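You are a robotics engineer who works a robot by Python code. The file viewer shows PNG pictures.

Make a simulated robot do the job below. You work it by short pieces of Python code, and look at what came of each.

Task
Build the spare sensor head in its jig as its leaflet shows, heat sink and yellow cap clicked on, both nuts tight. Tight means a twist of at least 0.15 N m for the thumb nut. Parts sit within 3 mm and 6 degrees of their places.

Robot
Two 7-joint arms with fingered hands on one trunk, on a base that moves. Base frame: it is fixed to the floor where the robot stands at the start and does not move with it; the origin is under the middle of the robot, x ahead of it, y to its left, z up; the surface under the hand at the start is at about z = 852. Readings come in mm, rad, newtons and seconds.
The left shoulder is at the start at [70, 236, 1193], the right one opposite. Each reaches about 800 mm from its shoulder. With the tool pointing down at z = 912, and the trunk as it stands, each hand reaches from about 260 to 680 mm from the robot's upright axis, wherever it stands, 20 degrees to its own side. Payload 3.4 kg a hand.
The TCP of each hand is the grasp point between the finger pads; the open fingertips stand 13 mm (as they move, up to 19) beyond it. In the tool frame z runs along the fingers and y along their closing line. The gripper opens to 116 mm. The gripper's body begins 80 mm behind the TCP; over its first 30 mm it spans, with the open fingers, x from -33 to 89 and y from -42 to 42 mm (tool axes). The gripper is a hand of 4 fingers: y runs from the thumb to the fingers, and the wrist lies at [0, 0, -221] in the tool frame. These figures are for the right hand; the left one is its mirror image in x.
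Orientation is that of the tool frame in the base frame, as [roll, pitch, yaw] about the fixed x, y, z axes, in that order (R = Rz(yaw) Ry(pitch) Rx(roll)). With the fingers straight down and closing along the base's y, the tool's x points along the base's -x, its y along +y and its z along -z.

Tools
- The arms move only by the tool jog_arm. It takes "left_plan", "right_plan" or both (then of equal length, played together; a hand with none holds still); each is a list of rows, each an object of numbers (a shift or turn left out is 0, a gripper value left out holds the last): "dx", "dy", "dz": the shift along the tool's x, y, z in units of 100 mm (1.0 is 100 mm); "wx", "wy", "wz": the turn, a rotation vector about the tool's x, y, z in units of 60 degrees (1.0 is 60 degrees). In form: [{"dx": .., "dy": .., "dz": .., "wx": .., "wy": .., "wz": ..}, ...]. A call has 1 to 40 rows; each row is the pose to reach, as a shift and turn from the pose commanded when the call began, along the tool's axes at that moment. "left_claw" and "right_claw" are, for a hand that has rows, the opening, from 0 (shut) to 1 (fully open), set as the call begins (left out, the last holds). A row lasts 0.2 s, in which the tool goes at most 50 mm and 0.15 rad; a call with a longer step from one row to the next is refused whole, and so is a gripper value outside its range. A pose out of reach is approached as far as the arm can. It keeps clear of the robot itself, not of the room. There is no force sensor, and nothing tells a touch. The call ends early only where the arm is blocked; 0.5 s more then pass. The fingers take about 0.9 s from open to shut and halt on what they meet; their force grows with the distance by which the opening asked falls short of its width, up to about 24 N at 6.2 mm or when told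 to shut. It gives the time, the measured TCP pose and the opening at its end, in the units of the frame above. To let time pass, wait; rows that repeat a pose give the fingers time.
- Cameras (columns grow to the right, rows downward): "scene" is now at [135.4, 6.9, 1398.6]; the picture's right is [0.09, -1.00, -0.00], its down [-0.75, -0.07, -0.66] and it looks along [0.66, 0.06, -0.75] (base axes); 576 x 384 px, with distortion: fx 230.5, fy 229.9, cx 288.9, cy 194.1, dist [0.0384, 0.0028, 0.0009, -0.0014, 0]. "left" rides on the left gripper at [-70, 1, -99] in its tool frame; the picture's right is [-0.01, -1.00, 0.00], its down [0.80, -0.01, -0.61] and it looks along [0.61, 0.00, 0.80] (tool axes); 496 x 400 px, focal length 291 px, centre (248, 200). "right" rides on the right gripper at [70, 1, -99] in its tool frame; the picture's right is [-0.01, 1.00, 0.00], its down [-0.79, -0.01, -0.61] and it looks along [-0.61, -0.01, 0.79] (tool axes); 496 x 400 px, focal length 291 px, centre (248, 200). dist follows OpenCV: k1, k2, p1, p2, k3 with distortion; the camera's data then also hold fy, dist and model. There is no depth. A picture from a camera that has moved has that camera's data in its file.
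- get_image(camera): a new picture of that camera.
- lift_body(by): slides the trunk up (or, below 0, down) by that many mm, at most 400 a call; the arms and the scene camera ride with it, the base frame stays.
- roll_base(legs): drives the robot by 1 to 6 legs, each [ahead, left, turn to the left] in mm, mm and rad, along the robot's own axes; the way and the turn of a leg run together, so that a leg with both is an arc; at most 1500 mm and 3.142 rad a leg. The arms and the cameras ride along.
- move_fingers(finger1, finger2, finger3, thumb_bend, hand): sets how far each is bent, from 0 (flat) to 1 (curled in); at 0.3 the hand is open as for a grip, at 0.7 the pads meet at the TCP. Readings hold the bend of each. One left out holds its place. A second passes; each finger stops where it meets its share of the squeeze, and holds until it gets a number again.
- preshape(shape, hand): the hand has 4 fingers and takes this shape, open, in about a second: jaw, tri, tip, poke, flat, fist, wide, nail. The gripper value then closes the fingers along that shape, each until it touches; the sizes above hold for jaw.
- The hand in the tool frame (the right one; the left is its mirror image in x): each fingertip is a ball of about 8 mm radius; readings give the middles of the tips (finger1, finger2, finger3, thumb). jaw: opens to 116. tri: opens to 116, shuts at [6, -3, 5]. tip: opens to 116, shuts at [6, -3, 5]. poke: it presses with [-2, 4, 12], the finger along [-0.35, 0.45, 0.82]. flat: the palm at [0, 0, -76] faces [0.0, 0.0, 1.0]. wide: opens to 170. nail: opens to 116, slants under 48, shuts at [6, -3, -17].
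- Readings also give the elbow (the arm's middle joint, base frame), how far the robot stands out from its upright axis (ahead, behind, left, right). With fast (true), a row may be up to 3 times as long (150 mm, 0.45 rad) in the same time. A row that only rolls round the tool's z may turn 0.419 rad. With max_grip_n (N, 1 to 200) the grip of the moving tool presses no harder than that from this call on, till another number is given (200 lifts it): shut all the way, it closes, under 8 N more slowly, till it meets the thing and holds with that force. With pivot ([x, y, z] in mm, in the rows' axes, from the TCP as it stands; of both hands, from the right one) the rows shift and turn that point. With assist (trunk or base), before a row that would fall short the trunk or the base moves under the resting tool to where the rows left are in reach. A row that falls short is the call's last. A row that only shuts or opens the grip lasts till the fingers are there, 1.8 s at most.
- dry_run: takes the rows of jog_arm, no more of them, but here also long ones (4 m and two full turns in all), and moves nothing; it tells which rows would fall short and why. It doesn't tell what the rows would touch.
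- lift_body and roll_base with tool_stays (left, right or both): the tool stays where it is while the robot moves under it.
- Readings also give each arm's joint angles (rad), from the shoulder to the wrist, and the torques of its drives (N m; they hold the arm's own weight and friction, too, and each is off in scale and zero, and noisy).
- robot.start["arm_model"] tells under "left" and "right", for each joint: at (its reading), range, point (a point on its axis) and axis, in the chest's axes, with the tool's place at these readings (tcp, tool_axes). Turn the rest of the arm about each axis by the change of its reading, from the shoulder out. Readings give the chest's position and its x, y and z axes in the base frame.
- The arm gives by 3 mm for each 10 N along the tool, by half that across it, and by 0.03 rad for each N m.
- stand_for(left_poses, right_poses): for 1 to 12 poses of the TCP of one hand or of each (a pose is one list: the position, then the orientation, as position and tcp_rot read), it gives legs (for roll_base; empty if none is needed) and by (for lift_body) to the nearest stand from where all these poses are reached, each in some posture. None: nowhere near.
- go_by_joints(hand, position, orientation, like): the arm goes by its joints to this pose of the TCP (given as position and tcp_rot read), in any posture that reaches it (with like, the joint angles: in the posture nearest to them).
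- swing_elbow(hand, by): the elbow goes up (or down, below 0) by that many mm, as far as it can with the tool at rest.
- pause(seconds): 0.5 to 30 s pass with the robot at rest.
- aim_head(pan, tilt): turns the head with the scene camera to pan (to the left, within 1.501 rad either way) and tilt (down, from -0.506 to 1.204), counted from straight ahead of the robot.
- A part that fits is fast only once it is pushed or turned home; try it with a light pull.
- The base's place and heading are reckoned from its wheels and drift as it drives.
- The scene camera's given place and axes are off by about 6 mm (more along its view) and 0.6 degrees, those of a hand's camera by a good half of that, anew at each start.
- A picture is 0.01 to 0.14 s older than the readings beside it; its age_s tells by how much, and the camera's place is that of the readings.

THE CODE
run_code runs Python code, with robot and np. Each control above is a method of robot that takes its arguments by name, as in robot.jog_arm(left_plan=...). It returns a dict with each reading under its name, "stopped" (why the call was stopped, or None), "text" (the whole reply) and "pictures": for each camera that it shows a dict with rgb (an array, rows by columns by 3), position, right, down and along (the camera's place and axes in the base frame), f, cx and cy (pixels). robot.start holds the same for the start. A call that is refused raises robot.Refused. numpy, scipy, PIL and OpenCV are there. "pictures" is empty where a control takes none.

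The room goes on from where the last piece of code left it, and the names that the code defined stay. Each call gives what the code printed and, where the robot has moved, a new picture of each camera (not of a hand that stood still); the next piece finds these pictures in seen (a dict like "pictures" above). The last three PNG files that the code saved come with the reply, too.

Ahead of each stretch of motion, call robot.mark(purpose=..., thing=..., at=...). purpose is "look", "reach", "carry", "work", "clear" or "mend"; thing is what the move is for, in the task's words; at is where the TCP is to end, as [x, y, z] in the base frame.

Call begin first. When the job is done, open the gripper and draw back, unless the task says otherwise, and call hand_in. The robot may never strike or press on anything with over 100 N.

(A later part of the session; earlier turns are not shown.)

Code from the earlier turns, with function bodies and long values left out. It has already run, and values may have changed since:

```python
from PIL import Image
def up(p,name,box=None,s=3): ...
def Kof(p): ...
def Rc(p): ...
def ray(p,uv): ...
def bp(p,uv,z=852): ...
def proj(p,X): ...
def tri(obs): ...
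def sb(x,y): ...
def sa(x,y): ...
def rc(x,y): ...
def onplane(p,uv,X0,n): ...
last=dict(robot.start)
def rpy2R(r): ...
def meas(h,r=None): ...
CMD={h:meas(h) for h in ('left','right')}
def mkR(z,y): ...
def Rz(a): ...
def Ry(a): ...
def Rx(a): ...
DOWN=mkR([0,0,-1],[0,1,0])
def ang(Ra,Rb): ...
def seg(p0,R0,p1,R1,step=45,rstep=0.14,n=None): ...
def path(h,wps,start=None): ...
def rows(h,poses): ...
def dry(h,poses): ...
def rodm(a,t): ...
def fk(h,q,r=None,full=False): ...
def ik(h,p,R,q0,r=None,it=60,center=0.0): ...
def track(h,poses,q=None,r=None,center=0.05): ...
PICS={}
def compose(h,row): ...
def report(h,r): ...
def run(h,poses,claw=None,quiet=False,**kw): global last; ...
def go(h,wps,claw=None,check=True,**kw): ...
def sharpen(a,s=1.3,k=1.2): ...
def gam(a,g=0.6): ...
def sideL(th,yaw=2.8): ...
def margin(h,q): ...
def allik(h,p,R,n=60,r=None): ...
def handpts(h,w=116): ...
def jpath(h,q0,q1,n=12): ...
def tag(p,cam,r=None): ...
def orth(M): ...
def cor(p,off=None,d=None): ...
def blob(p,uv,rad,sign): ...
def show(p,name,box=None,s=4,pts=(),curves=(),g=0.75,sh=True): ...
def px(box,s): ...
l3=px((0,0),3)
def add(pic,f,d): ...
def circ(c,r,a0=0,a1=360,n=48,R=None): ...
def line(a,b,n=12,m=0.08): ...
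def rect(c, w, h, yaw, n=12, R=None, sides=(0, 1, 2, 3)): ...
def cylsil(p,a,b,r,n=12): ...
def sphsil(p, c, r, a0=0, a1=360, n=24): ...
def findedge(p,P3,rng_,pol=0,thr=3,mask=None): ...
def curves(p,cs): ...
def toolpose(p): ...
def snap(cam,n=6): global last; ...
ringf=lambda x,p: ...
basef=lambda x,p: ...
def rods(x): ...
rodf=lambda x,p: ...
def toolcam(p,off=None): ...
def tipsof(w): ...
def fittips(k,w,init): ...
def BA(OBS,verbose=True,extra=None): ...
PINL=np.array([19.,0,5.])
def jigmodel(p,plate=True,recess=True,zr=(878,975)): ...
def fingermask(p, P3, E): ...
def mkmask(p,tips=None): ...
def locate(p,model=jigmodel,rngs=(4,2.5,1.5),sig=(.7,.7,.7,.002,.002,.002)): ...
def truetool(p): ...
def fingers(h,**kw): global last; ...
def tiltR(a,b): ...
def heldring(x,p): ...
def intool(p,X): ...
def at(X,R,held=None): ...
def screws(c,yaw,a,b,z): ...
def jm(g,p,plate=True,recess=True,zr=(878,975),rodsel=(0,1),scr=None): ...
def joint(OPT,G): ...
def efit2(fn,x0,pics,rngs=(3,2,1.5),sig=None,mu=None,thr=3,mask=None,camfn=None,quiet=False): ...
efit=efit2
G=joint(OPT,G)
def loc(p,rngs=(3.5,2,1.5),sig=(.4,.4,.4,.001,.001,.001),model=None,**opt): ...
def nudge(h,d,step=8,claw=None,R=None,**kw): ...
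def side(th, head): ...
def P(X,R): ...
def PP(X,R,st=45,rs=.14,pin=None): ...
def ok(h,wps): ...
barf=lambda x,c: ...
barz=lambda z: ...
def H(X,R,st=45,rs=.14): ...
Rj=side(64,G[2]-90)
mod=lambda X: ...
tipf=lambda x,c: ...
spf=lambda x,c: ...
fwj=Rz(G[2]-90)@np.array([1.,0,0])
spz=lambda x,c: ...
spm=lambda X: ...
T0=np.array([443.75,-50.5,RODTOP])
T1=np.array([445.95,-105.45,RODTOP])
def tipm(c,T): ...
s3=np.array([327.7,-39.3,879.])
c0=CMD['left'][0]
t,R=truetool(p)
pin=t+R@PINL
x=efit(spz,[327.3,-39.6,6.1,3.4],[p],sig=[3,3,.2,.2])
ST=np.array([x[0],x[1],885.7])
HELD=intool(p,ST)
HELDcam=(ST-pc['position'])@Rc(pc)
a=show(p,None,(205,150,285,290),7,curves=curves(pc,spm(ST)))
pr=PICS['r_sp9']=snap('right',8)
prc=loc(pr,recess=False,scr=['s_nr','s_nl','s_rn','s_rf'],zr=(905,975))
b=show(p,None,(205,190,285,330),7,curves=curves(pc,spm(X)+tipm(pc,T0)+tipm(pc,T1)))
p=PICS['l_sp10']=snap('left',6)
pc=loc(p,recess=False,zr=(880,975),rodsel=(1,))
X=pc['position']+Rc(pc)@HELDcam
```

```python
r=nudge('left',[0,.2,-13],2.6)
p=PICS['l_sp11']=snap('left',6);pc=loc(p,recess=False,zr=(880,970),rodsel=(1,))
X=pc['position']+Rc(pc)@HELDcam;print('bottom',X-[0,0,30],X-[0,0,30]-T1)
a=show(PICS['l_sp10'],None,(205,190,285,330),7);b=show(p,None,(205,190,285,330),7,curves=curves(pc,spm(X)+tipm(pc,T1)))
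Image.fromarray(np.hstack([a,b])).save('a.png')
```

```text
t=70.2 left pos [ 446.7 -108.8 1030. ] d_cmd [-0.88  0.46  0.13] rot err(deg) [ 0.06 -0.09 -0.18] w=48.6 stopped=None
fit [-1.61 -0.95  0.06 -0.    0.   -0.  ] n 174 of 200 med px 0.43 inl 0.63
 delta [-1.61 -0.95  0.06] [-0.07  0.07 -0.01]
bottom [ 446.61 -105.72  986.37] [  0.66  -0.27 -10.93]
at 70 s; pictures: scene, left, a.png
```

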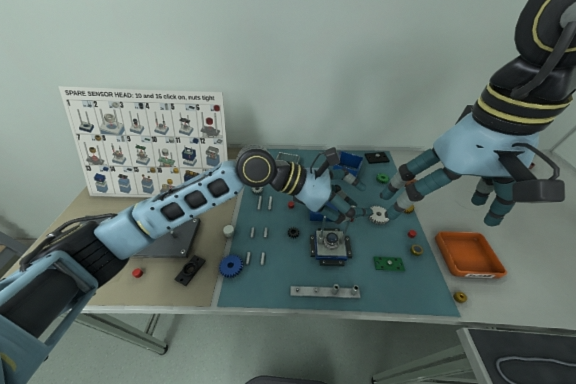

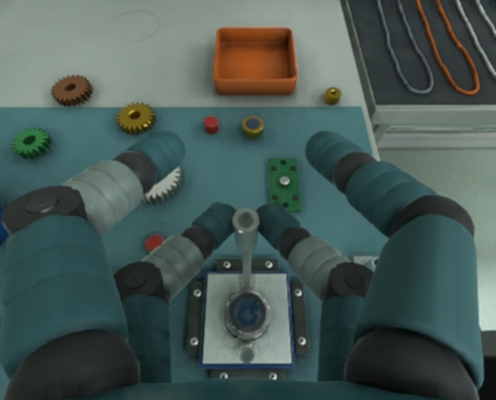

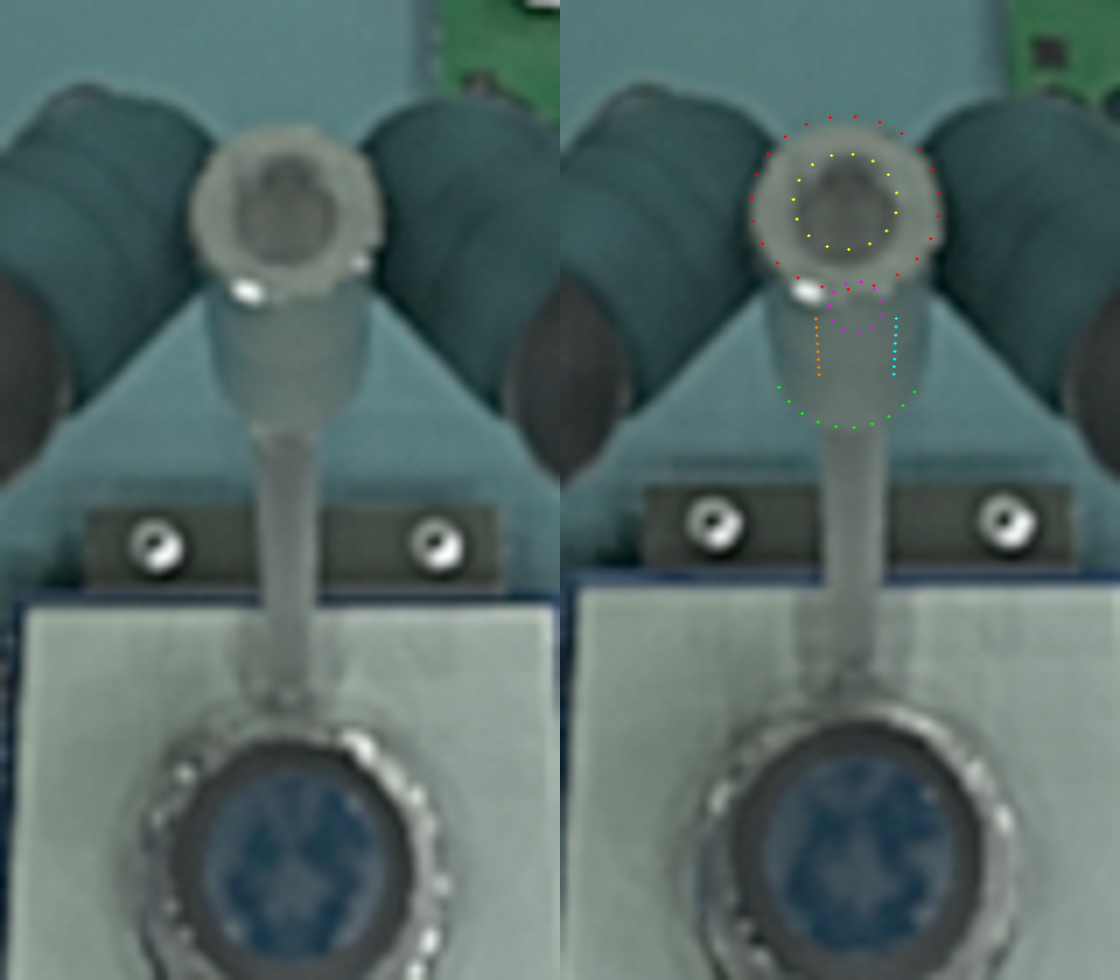

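```python
c0=CMD['left'][0]
r=go('left',[(c0+[-.4,0,-56],Rj,14),(c0+[-.4,0,-64],Rj,8)])
p=PICS['l_sp12']=snap('left',2)
c0=CMD['left'][0]
def down(xdir): return Rz(xdir-180)@DOWN   # tool straight down, tool x toward xdir (deg)
DP=np.array([358.5,259.,857.]);Rp=down(157.7)
robot.mark(purpose='clear',thing='second spacer (step 4)',at=(c0+[-4,100,20]).tolist())
r=go('left',[(c0,Rj,10),(c0+[0,8,2],Rj,8),(c0+[-4,100,20],Rj,32)],claw=0.45)
p=PICS['l_sp13']=snap('left',6);pc=loc(p,recess=False,zr=(908,975))
show(p,'a.png',(150,40,350,240),5,curves=curves(pc,spm(np.array([*T0[:2],903.7]))+spm(np.array([*T1[:2],903.7]))))
robot.mark(purpose='reach',thing='dark plate (step 5)',at=(DP+[0,0,8]).tolist())
r=go('left',[(DP+[0,0,65],Rp)])
print(r['left_joint angles'],r['left_elbow'])
p=PICS['l_dp1']=snap('left',8);show(p,'b.png',None,3,g=.6)
```

```text
t=72.0 left pos [ 445.2 -108.7  965.8] d_cmd [-1.98  0.56 -0.07] rot err(deg) [ 0.06 -0.09 -0.18] w=48.6 stopped=None
t=74.4 left pos [442.6  -9.2 987.5] d_cmd [-0.58  0.06  1.63] rot err(deg) [-0.05 -0.19 -0.2 ] w=52.3 stopped=None
fit [-1.18 -0.66 -0.11 -0.   -0.   -0.  ] n 209 of 232 med px 0.26 inl 0.84
 delta [-1.18 -0.66 -0.11] [-0.02 -0.07 -0.03]
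t=77.6 left pos [358.6 260.7 923. ] d_cmd [0.1 1.7 1. ] rot err(deg) [ 0.17 -0.13 -0.08] w=52.3 stopped=None
[0.864, 1.281, -1.002, 2.295, 1.349, -1.609, 2.136] [157.9, 489.4, 1141.7]
at 78 s; pictures: scene, left, a.png, b.png
```

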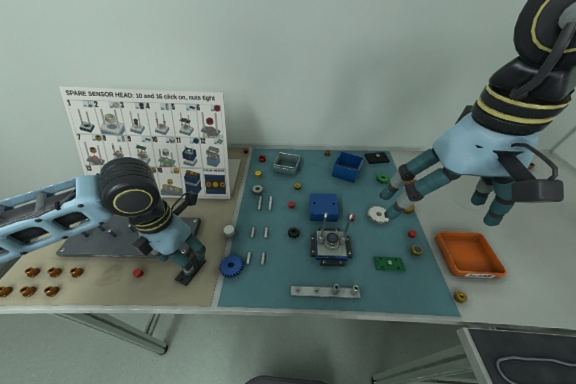

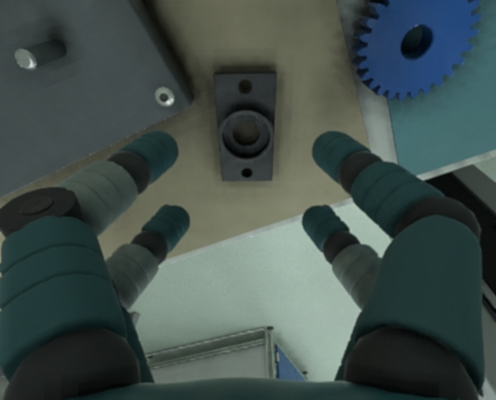

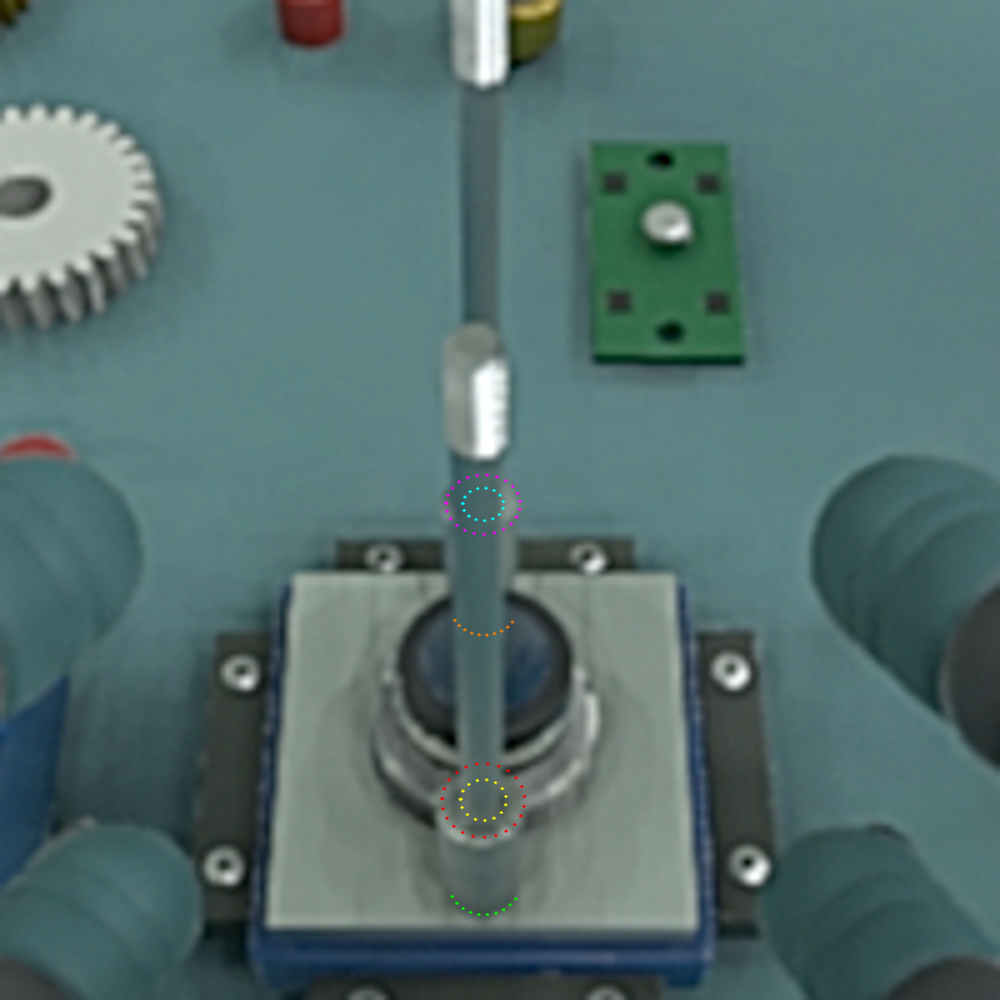

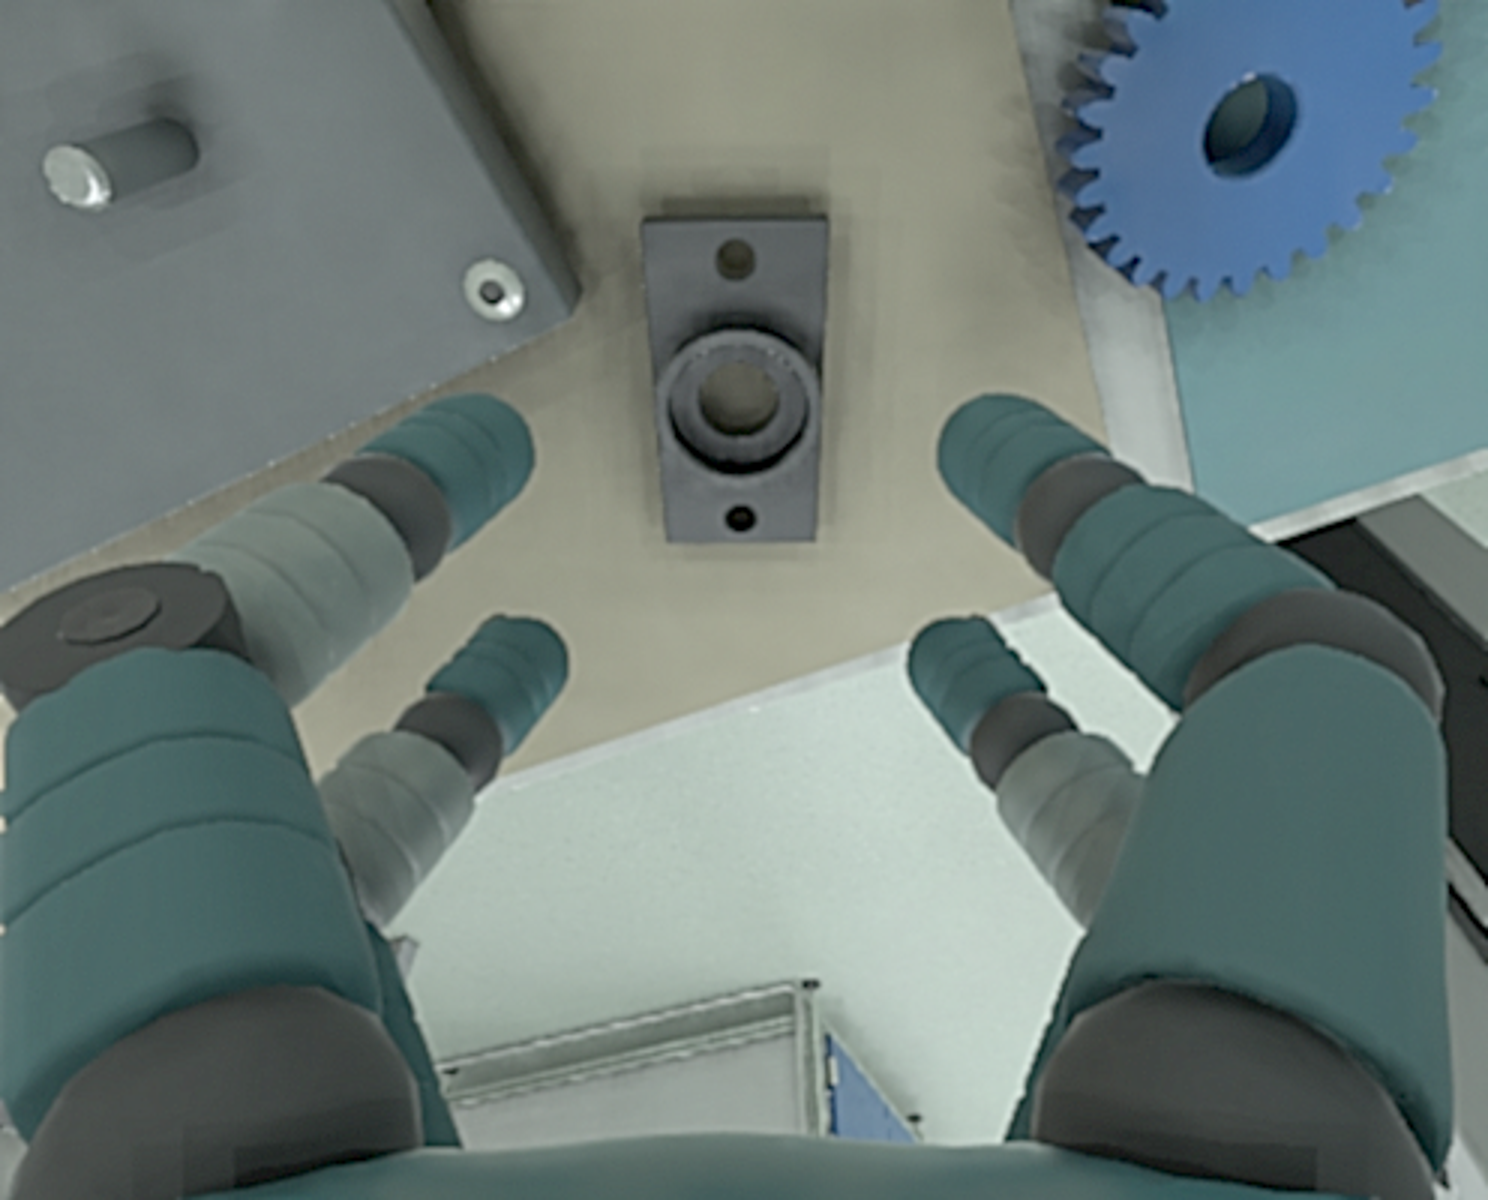

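```python
p=PICS['l_dp1'];pc=cor(p)
def platef(x,c,R=None,hr=None):  # cx,cy,z,yaw(long axis),len,wid,hole r
    R=Rz(x[3]) if R is None else R;c0=np.array(x[:3])
    return [(k,-1) for k in rect(c0,x[4],x[5],0,14,R)]+[(circ(c0+R@[s*G[6],0,0],x[6],n=16,R=R),-1) for s in(1,-1)]
h0=bp(pc,l3(736,258),857);h1=bp(pc,l3(741,518),857);print(h0,h1,np.linalg.norm(h0-h1))
xp=efit(platef,[*((h0+h1)/2),np.degrees(np.arctan2(*(h1-h0)[1::-1])),70,36,3.8],[p])
Rq=Rz(xp[3])
for n,uv,z in[('rig corner bottom',(580,295),853),('rig corner top',(572,316),866),('rig edge',(330,437),866),('rig edge2',(440,90),866)]:
    X=bp(pc,l3(*uv),z);print(n,X,Rq.T@(X-xp[:3]))
show(p,'a.png',(180,55,300,195),9,curves=curves(pc,platef(xp,pc)),g=.5)
q=PICS['l_bar1'];qc=cor(q);show(q,'b.png',(456,110,496,200),12,curves=curves(qc,platef(xp,qc)+rect([xp[0],xp[1],852.5],xp[4],xp[5],xp[3])),g=.5)
```

```text
[383.36 250.35 857.  ] [332.08 270.55 857.  ] 55.112024236441236
fit [357.04 260.84 855.98 158.46  71.41  34.25   3.64] n 67 of 88 med px 0.17 inl 0.99
rig corner bottom [387.28 280.89 853.  ] [-20.77 -29.76  -2.98]
rig corner top [387.51 280.14 866.  ] [-21.26 -29.14  10.02]
rig edge [384.5  335.31 866.  ] [  1.8  -79.35  10.02]
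rig edge2 [425.95 281.78 866.  ] [-56.4  -44.78  10.02]
at 78 s; pictures: a.png, b.png
```

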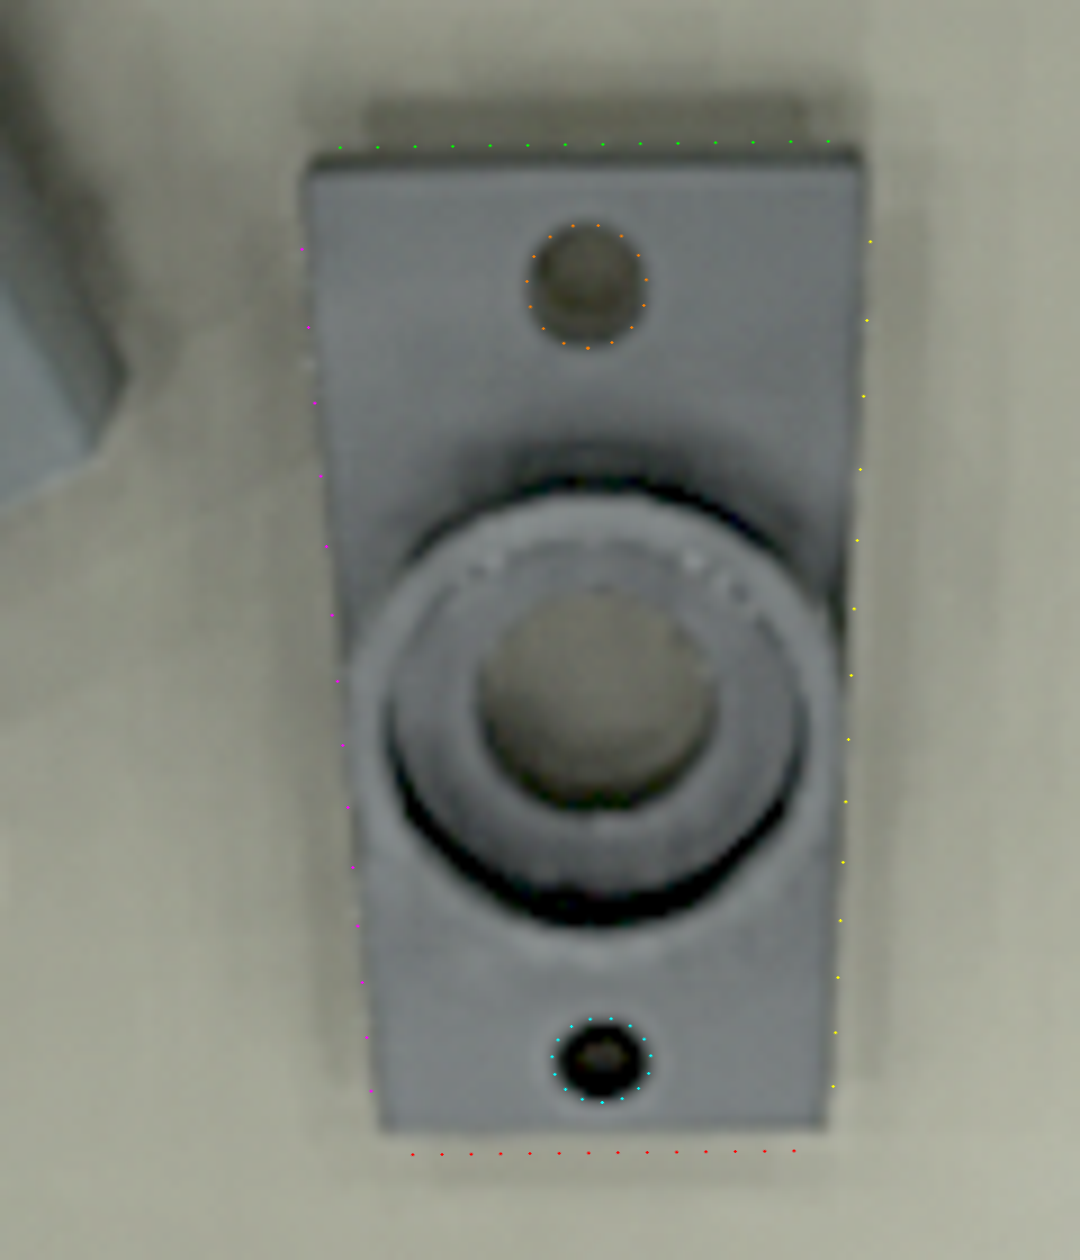

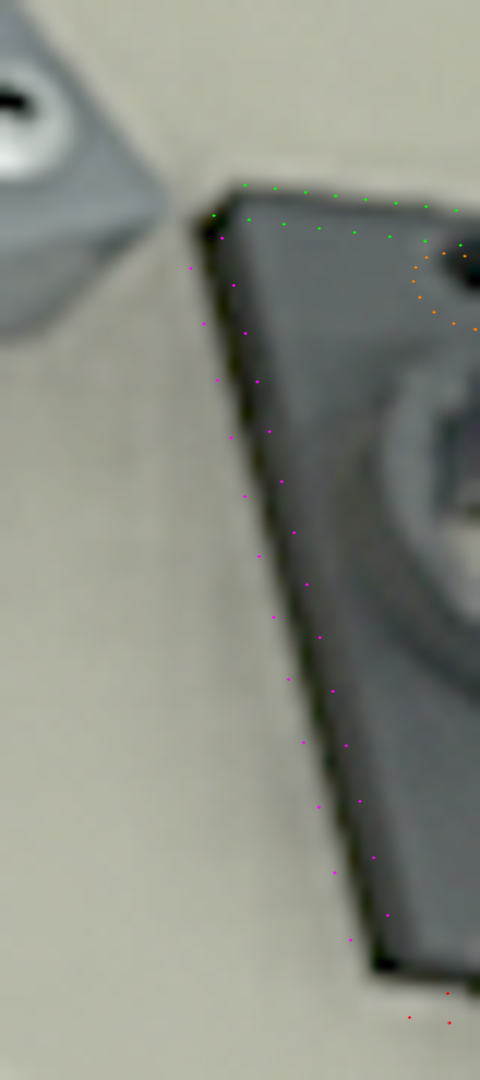

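```python
def holesf(x,c,R=None):
    R=Rz(x[3]) if R is None else R
    return [(circ(np.array(x[:3])+R@[s*G[6],0,0],3.6,n=16,R=R),-1) for s in(1,-1)]
xp=efit(lambda x,c:holesf([x[0],x[1],856.7,x[2]],c)+[(k,-1) for k in rect([x[0],x[1],856.7],68,x[3],x[2],14,sides=(1,3))],[357.5,260.6,158.4,33.8],[p]);xp=np.array([xp[0],xp[1],856.7,xp[2],xp[3]])
xz=efit(lambda x,c:[(circ([xp[0],xp[1],x[0]],x[1],xp[3]+140,xp[3]+220,14),1),(circ([xp[0],xp[1],x[0]],x[2],xp[3]-60,xp[3]+60,14),-1),(circ([xp[0],xp[1],x[0]],x[1],xp[3]-40,xp[3]+40,14),1)],[861,16.3,14],[p])
Rp=down(xp[3]);PINU=np.array([-19.,0,5])
tgt=np.array([xp[0],xp[1],861.8])
robot.mark(purpose='reach',thing='dark plate (step 5)',at=(tgt-Rp@PINU).tolist())
r=go('left',[PP(tgt+[0,0,22],Rp,25,pin=PINU),PP(tgt+[0,0,9],Rp,8,pin=PINU)],claw=0.385)
p=PICS['l_dp2']=snap('left',6);pc=cor(p)
x=efit(lambda x,c:holesf(x,c)+[(k,-1) for k in rect(x[:3],68,xp[4],x[3],14,sides=(1,3))],xp[:4],[p],sig=[3,3,3,3])
print('plate in tool',intool(p,x[:3]),r['left_bend'])
show(p,'a.png',(130,40,370,260),5,curves=curves(pc,holesf(x,pc)),g=.6)
```

```text
fit [357.28 260.72 158.54  34.09] n 56 of 60 med px 0.2 inl 1.0
fit [862.44  16.58  13.66] n 32 of 42 med px 0.13 inl 1.0
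t=78.8 left pos [339.7 269.3 876.5] d_cmd [0.1  1.63 0.7 ] rot err(deg) [ 0.19 -0.08 -0.4 ] w=44.8 stopped=None
fit [356.95 260.73 856.81 158.71] n 54 of 60 med px 0.19 inl 0.81
plate in tool [-19.24   0.06  18.85] [0.55, 0.55, 0.55, 0.55]
at 79 s; pictures: scene, left, a.png
```

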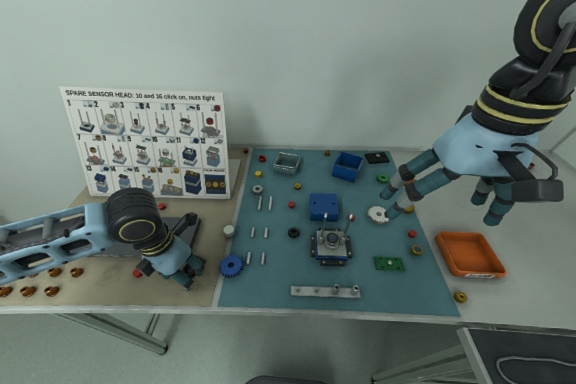

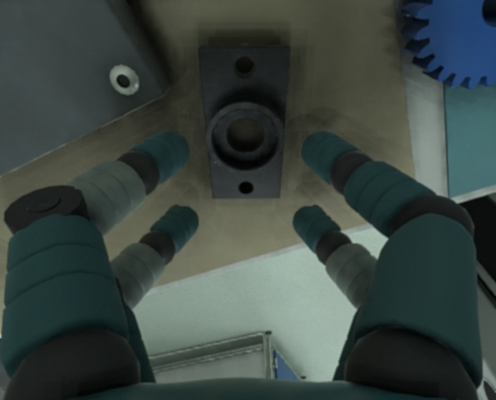

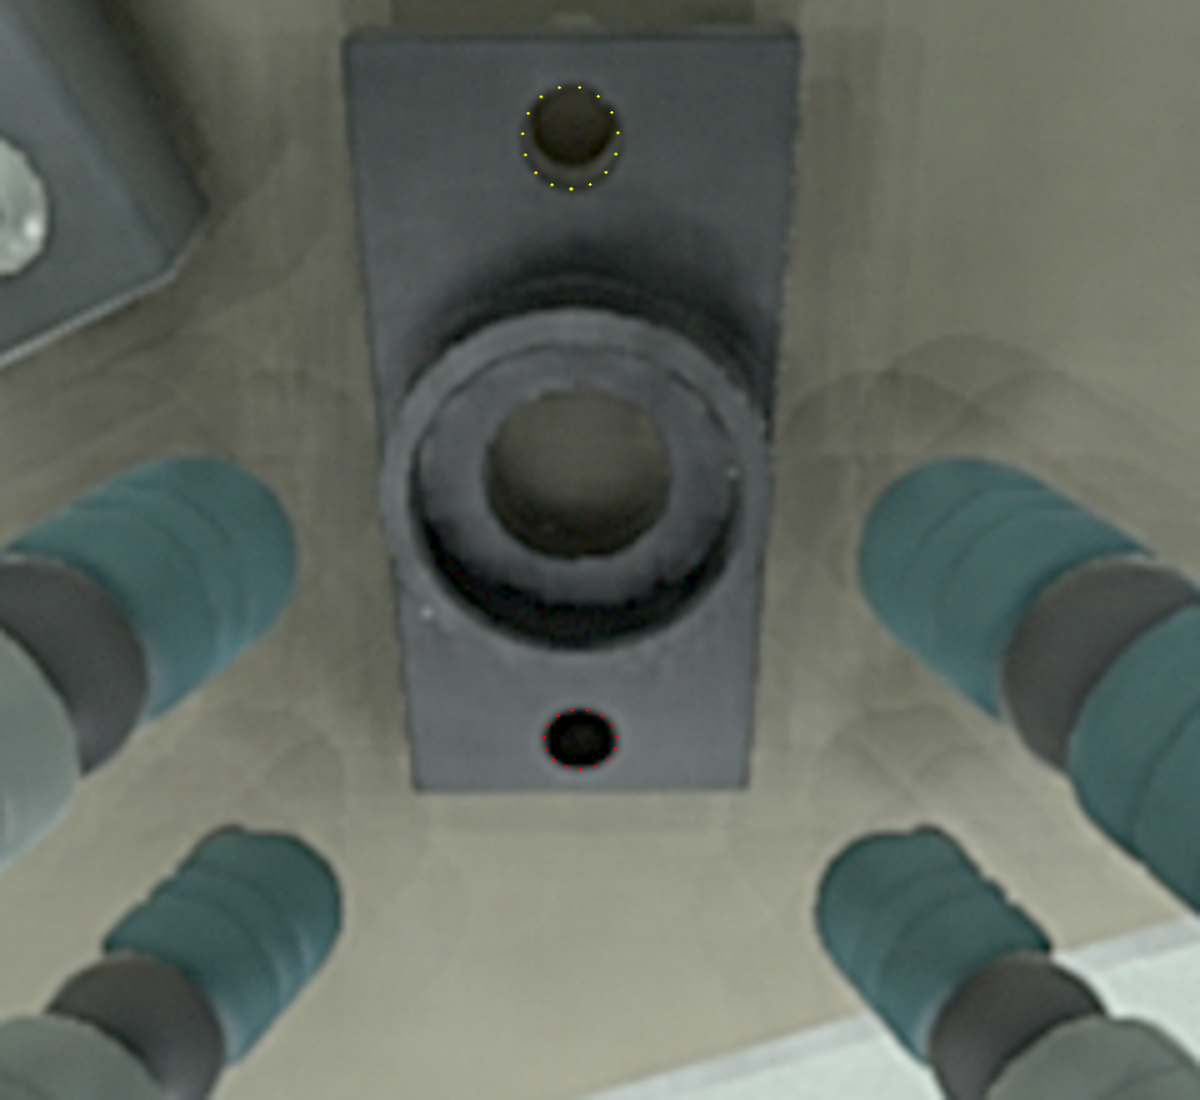

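```python
r=nudge('left',[0.1,0,-8.6],4.5)
r=fingers('left',finger1=0.7,thumb_bend=0.7)
p=PICS['l_dp3']=snap('left',6);pc=cor(p)
pf=lambda x,c:holesf(x,c)+[(k,-1) for k in rect(x[:3],68,xp[4],x[3],14,sides=(1,3))]
x3=efit(pf,x,[p],sig=[3,3,1,3],mask=None);print('plate in tool',intool(p,x3[:3]))
a=show(p,None,(170,40,330,230),5,curves=curves(pc,holesf(x3,pc)),g=.6)
robot.mark(purpose='carry',thing='dark plate (step 5)',at=[G[0],G[1]+19,922])
r=nudge('left',[0,0,24],8)
p=PICS['l_dp4']=snap('left',6)
b=show(p,None,(170,40,330,230),5,curves=curves(pc,holesf(x3,pc)),g=.6)
Image.fromarray(np.hstack([a,b])).save('a.png')
```

```text
t=79.5 left pos [339.3 269.7 868. ] d_cmd [-0.4   2.03  0.8 ] rot err(deg) [ 0.23  0.03 -0.4 ] w=44.7 stopped=None
t=80.8 left pos [338.2 266.7 869.7] d_cmd [-1.5  -0.97  2.5 ] rot err(deg) [ 0.31 -0.25 -0.57] w=27.7 stopped=None
[0.5, 0.55, 0.55, 0.7] [[-18.9, 38.0, 8.8], [19.1, 30.2, 3.8], [18.7, -29.8, 4.4], [-18.1, -5.9, 4.5]]
fit [357.75 259.91 857.3  157.17] n 6 of 60 med px 0.09 inl 0.83
plate in tool [-19.97   0.99  13.02]
t=82.0 left pos [339.1 269.2 891. ] d_cmd [-0.6   1.53 -0.2 ] rot err(deg) [ 0.12 -0.11 -0.23] w=16.1 stopped=None
at 82 s; pictures: scene, left, a.png
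```

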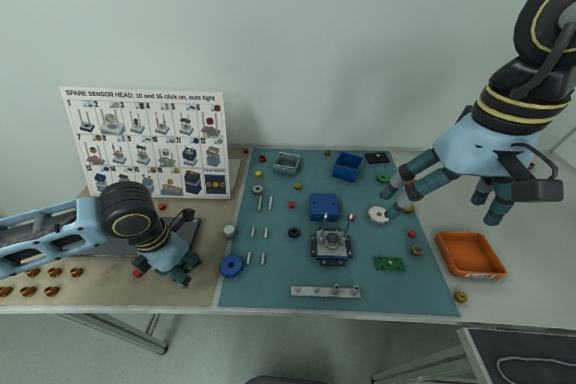

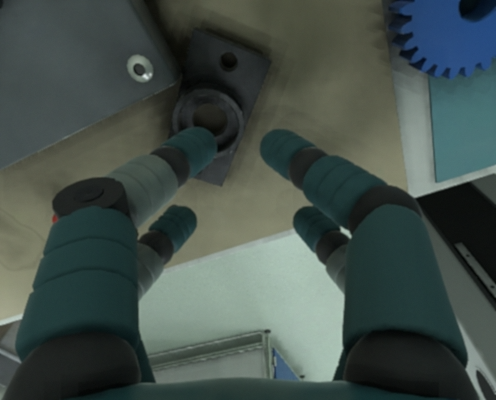

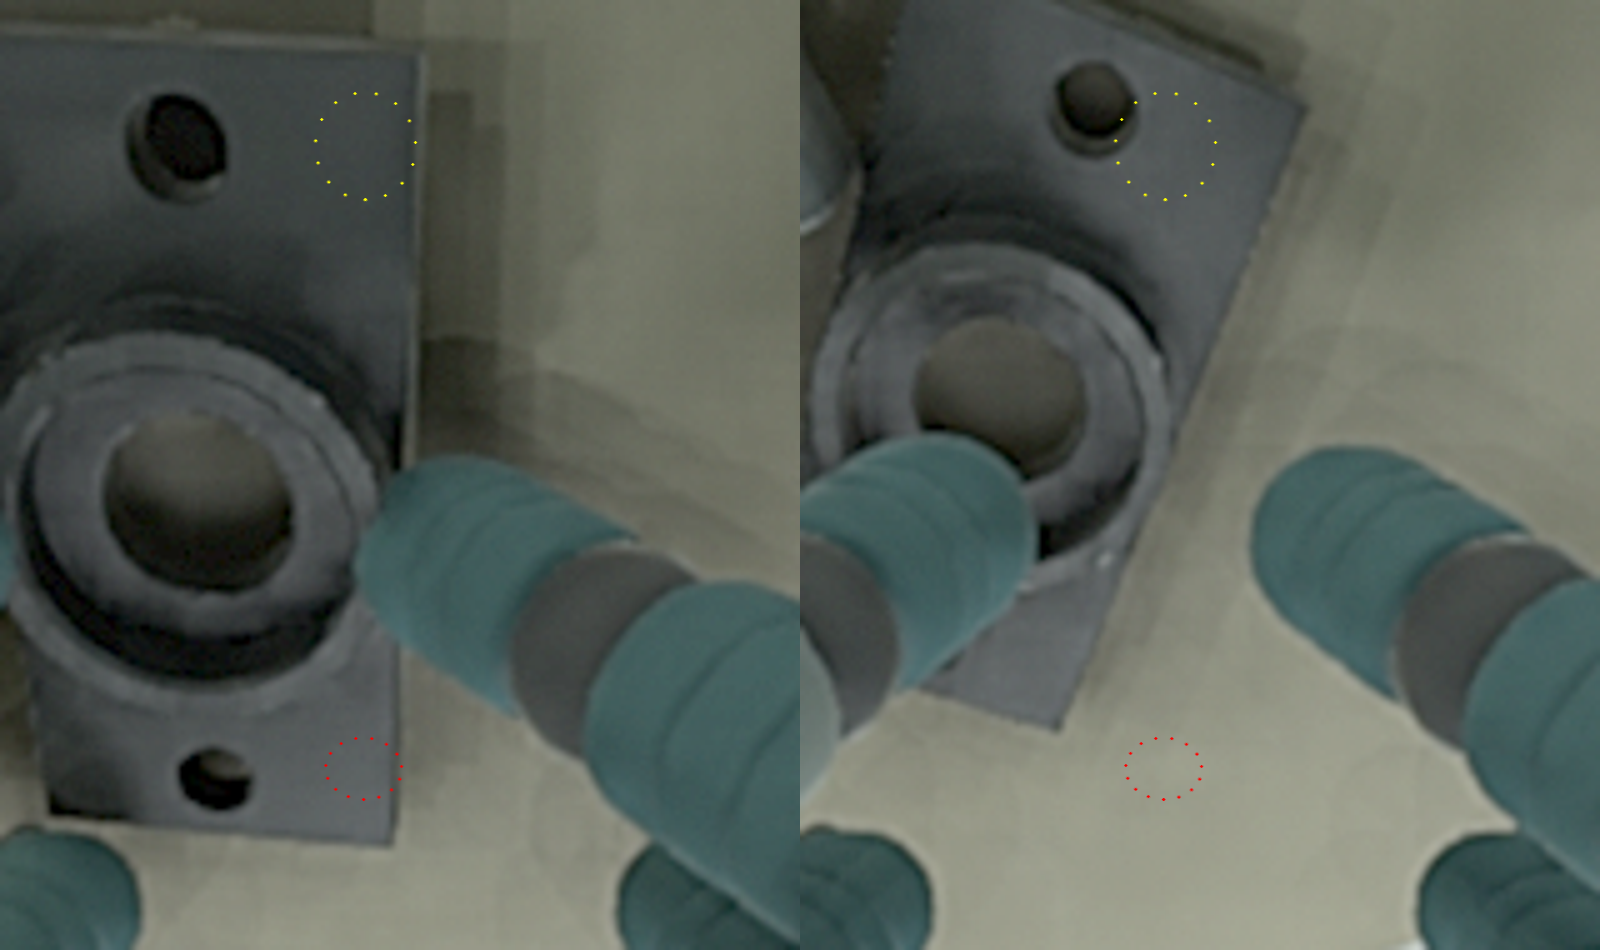

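```python
print(last['left_bend'],last['left_fingertips'])
p=PICS['l_dp4'];pc=cor(p)
f5=px((170,40),5)
h0=bp(pc,f5(1095-800,108),856.7);cb=bp(pc,f5(1002-800,398),856.7);k1=bp(pc,f5(1307-800,108),856.7);k2=bp(pc,f5(1058-800,730),856.7)
print(h0,cb,k1,k2,np.linalg.norm(k1-k2))
yaw=np.degrees(np.arctan2(*(k2-k1)[1::-1]));print(yaw)
def pf2(x,c):
    R=Rz(x[2]);c0=np.array([x[0],x[1],856.7])
    return [(circ(c0+R@[-G[6],0,0],3.6,n=16),-1),(circ(c0,8.0,x[2]+90,x[2]+270,16),1)]+[(k,-1) for k in rect(c0,68,34.1,x[2],14,sides=(1,))]
x=efit(pf2,[cb[0],cb[1],yaw],[p]);xp2=np.array([x[0],x[1],856.7,x[2]]);Rq=Rz(x[2])
for X in([387.4,280.5,866],[384.5,335.3,866],[426,281.8,866]): print(Rq.T@(np.array(X)-xp2[:3]))
show(p,'a.png',(90,10,330,210),6,curves=curves(pc,pf2(x,pc)+rect(xp2[:3],68,34.1,x[2])+[line([387.4,280.5,866],[384.5,335.3,866]),line([387.4,280.5,866],[426,281.8,866])]),g=.55)
```

```text
[0.61, 0.54, 0.55, 0.69] [[-18.8, 19.5, 8.0], [19.5, 31.1, 3.3], [18.7, -29.8, 4.4], [-19.4, -11.5, 5.7]]
[384.59 259.03 856.7 ] [364.7  277.45 856.7 ] [378.03 242.44 856.7 ] [328.23 288.45 856.7 ] 67.79764222078384
137.26668716438374
fit [364.28 277.78 137.43] n 33 of 46 med px 0.2 inl 0.79
[-15.19 -17.64   9.3 ]
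[ 24.02 -56.03   9.3 ]
[-42.73 -44.71   9.3 ]
at 82 s; pictures: a.png
```

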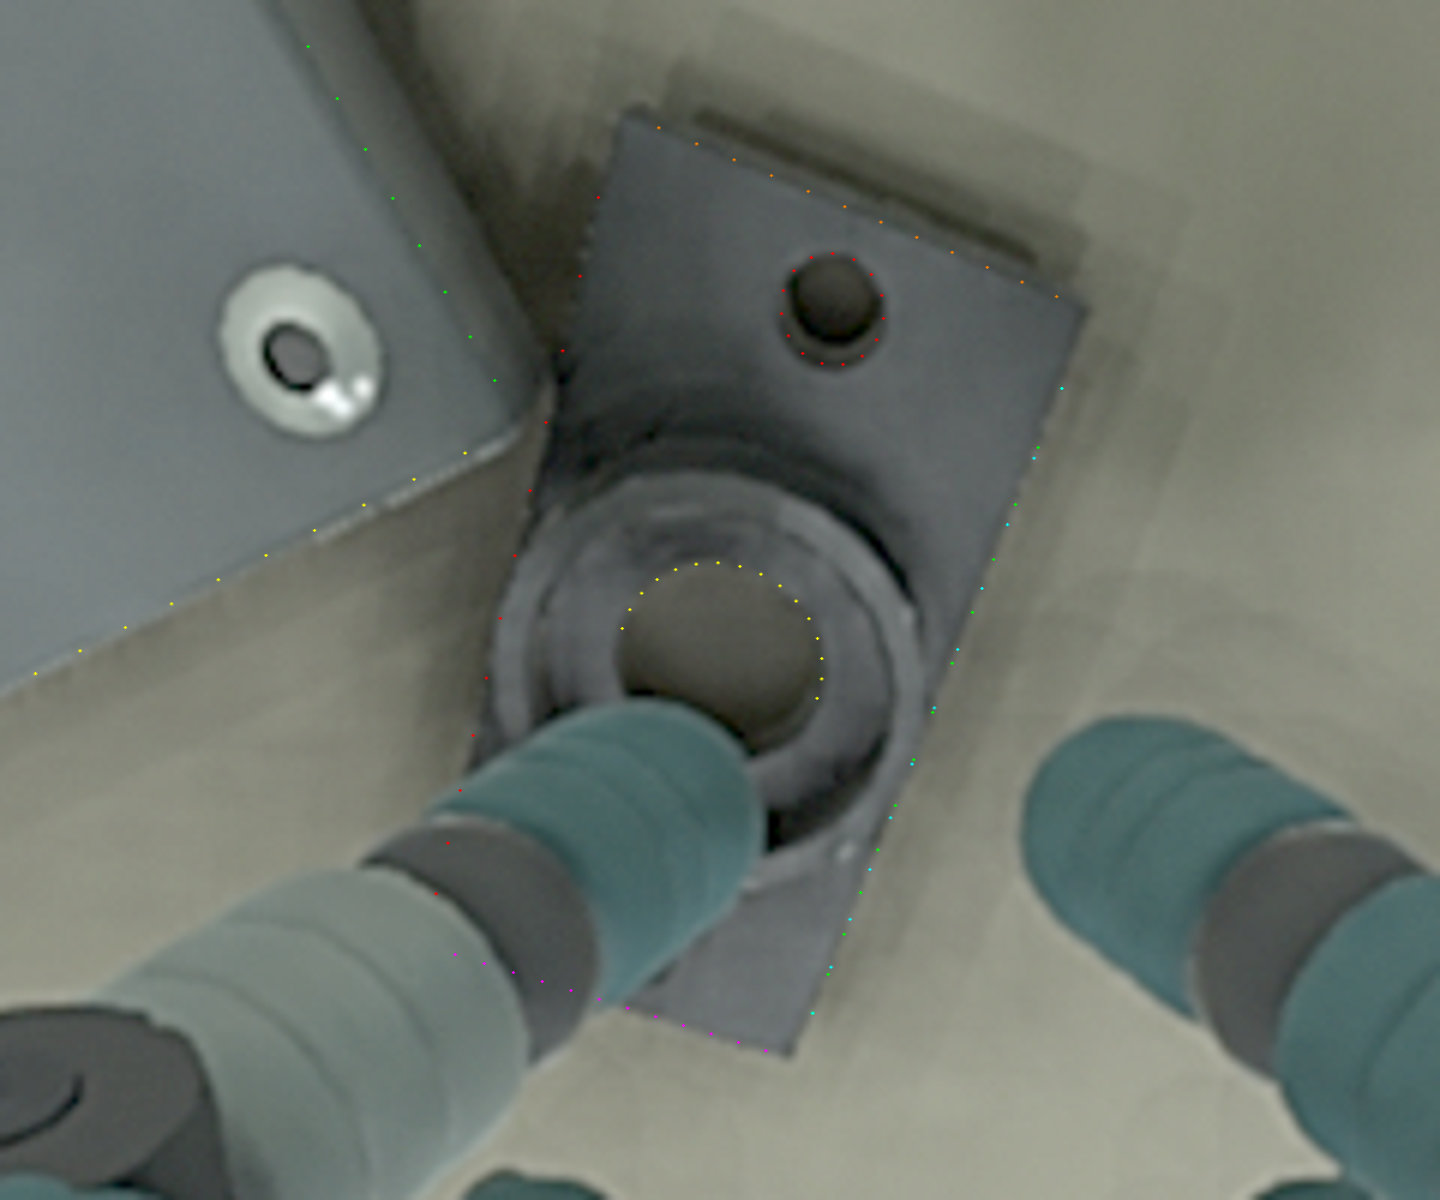

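```python
F1=np.array([-18.8,19.5,8.0]);t,R=truetool(p);f1=t+R@F1;print(f1)
c0=CMD['left'][0];d=np.array([xp2[0],xp2[1],861.8])-f1
robot.mark(purpose='mend',thing='dark plate (step 5)',at=(c0+d+[-30,-8.5,0]).tolist())
r=go('left',[(c0+d+[0,0,13],Rp,8),(c0+d,Rp,6),(c0+d+[-30,-8.5,0],Rp,8)])
DP=xp2[:3]+[-28,-8,0];Rp2=down(xp2[3])
c1=CMD['left'][0]
r=go('left',[(c1+[1.5,.5,8],Rp,8),(c1+[2,.5,18],Rp,10)])
r=go('left',[PP([DP[0],DP[1],886],Rp2,15)],claw=0.40)
p=PICS['l_dp5']=snap('left',6);pc=cor(p);print(r['left_fingertips'])
show(p,'a.png',None,3,curves=curves(pc,rect(DP,68,34.1,xp2[3])),g=.55)
```

```text
[364.17 280.71 882.82]
t=84.4 left pos [309.  257.2 869.9] d_cmd [-0.81  0.95 -0.28] rot err(deg) [ 0.22 -0.15 -0.23] w=7.2 stopped=None
t=85.7 left pos [311.2 258.2 887.8] d_cmd [-0.61  1.45 -0.38] rot err(deg) [ 0.12 -0.11 -0.23] w=0.0 stopped=None
t=86.9 left pos [349.2 258.8 890.5] d_cmd [-1.08  1.87 -0.5 ] rot err(deg) [ 0.12 -0.26 -0.09] w=46.0 stopped=None
[[-19.5, 31.2, 5.7], [19.5, 31.1, 3.3], [19.1, -30.8, 4.9], [-17.6, -31.4, 4.7]]
at 87 s; pictures: scene, left, a.png
```

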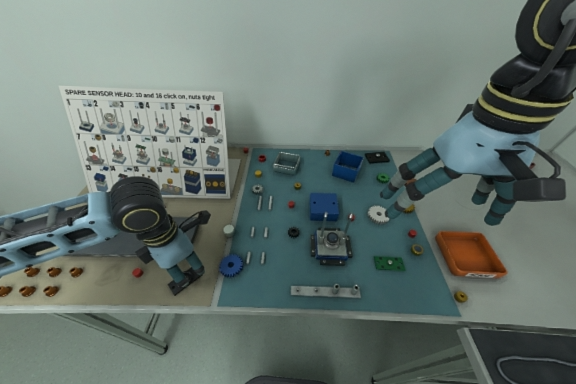

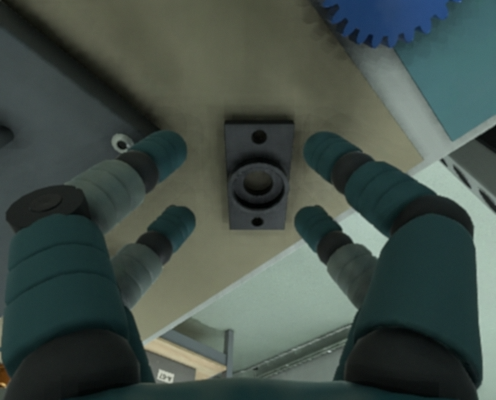

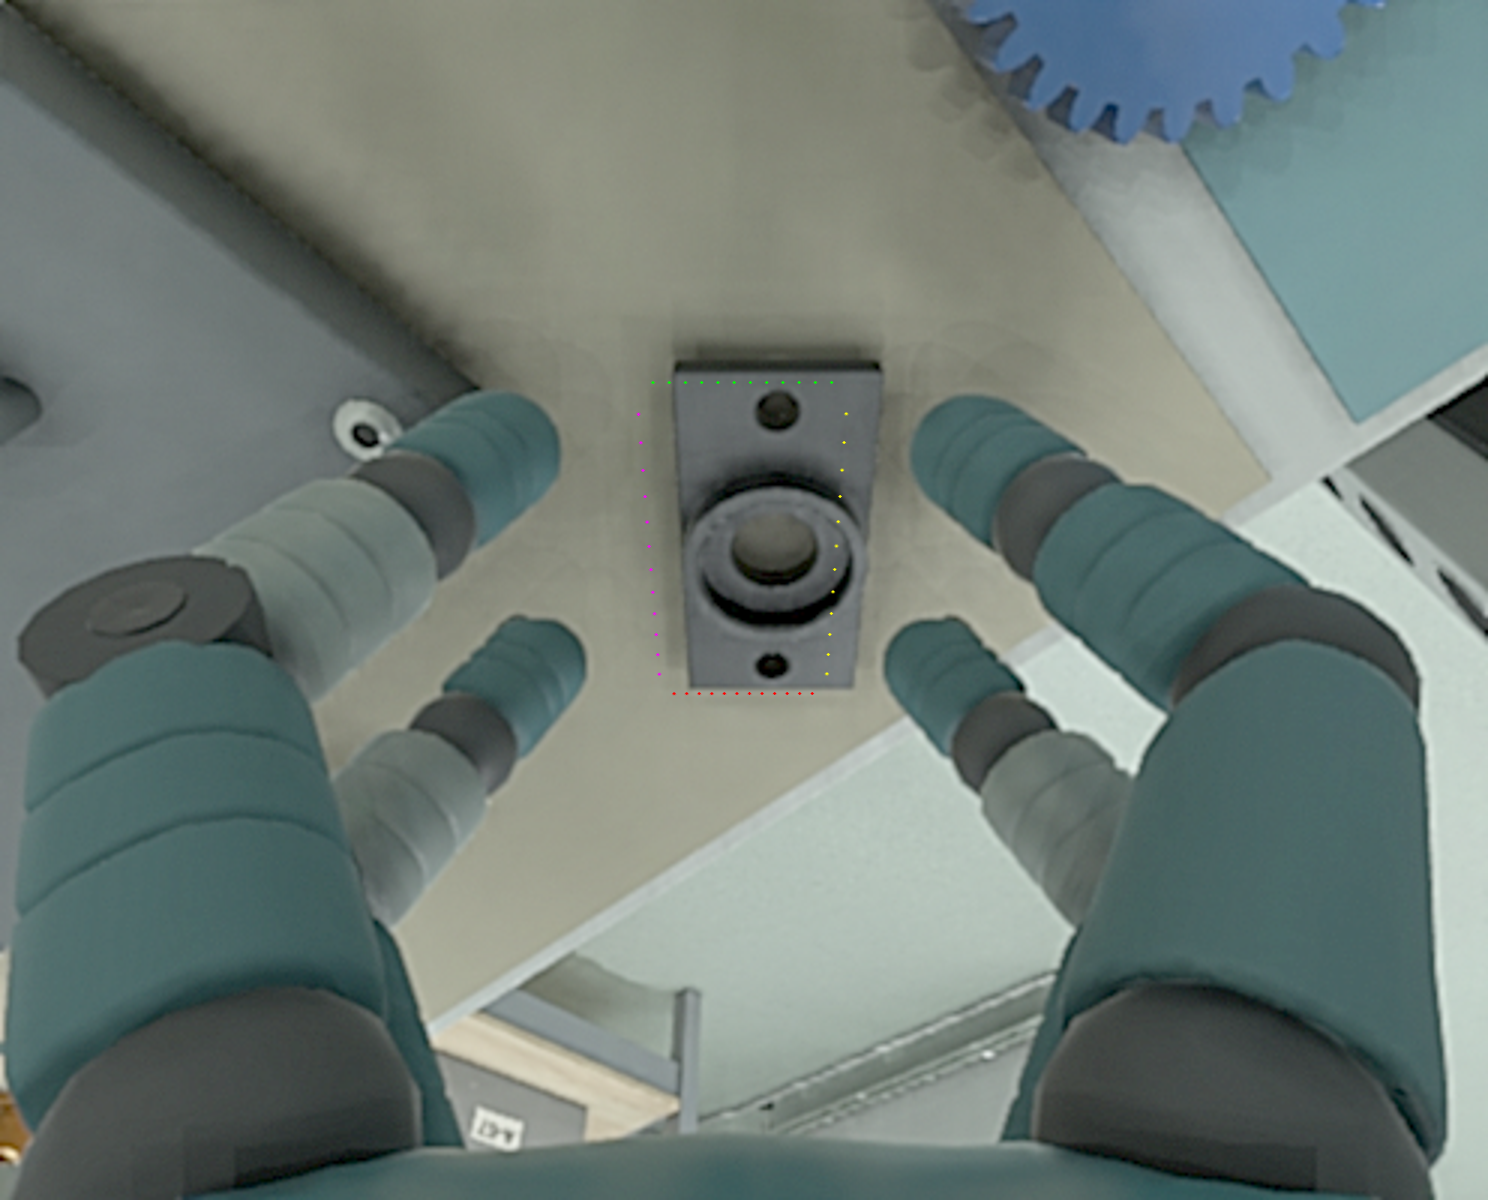

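```python
h0=bp(pc,l3(777,410),856.7);h1=bp(pc,l3(772,665),856.7);print(h0,h1,np.linalg.norm(h0-h1))
x=efit(pf,[*((h0+h1)/2),np.degrees(np.arctan2(*(h1-h0)[1::-1]))],[p],sig=[3,3,1,3]);xp3=x
Rq=Rz(x[3]);print('rig corner',Rq.T@(np.array([387.4,280.5,866])-x[:3]))
t,R=truetool(p);err=t-CMD['left'][0];print(err)
Rp2=down(x[3]);tgt=np.array([x[0],x[1],862.2])
robot.mark(purpose='reach',thing='dark plate (step 5)',at=(tgt-Rp2@PINL).tolist())
r=go('left',[PP(tgt-err+[0,0,14],Rp2,10),PP(tgt-err,Rp2,5)])
p=PICS['l_dp6']=snap('left',6);pc=cor(p)
x=efit(pf,xp3,[p],sig=[3,3,2,3]);print('plate in tool',intool(p,x[:3]))
show(p,'a.png',(150,110,350,280),6,curves=curves(pc,holesf(x,pc)),g=.6)
```

```text
[354.   245.82 856.7 ] [313.09 283.17 856.7 ] 55.393046434194474
fit [333.71 264.38 857.51 137.58] n 58 of 60 med px 0.19 inl 0.98
rig corner [-28.76 -48.12   8.49]
[-0.58  1.78 -0.35]
t=88.7 left pos [346.9 251.6 868. ] d_cmd [-1.41  1.82  0.45] rot err(deg) [ 0.12 -0.34 -0.24] w=46.0 stopped=None
fit [333.22 263.22 858.01 137.65] n 52 of 60 med px 0.17 inl 0.96
plate in tool [19.99 -0.67 10.28]
at 89 s; pictures: scene, left, a.png
```

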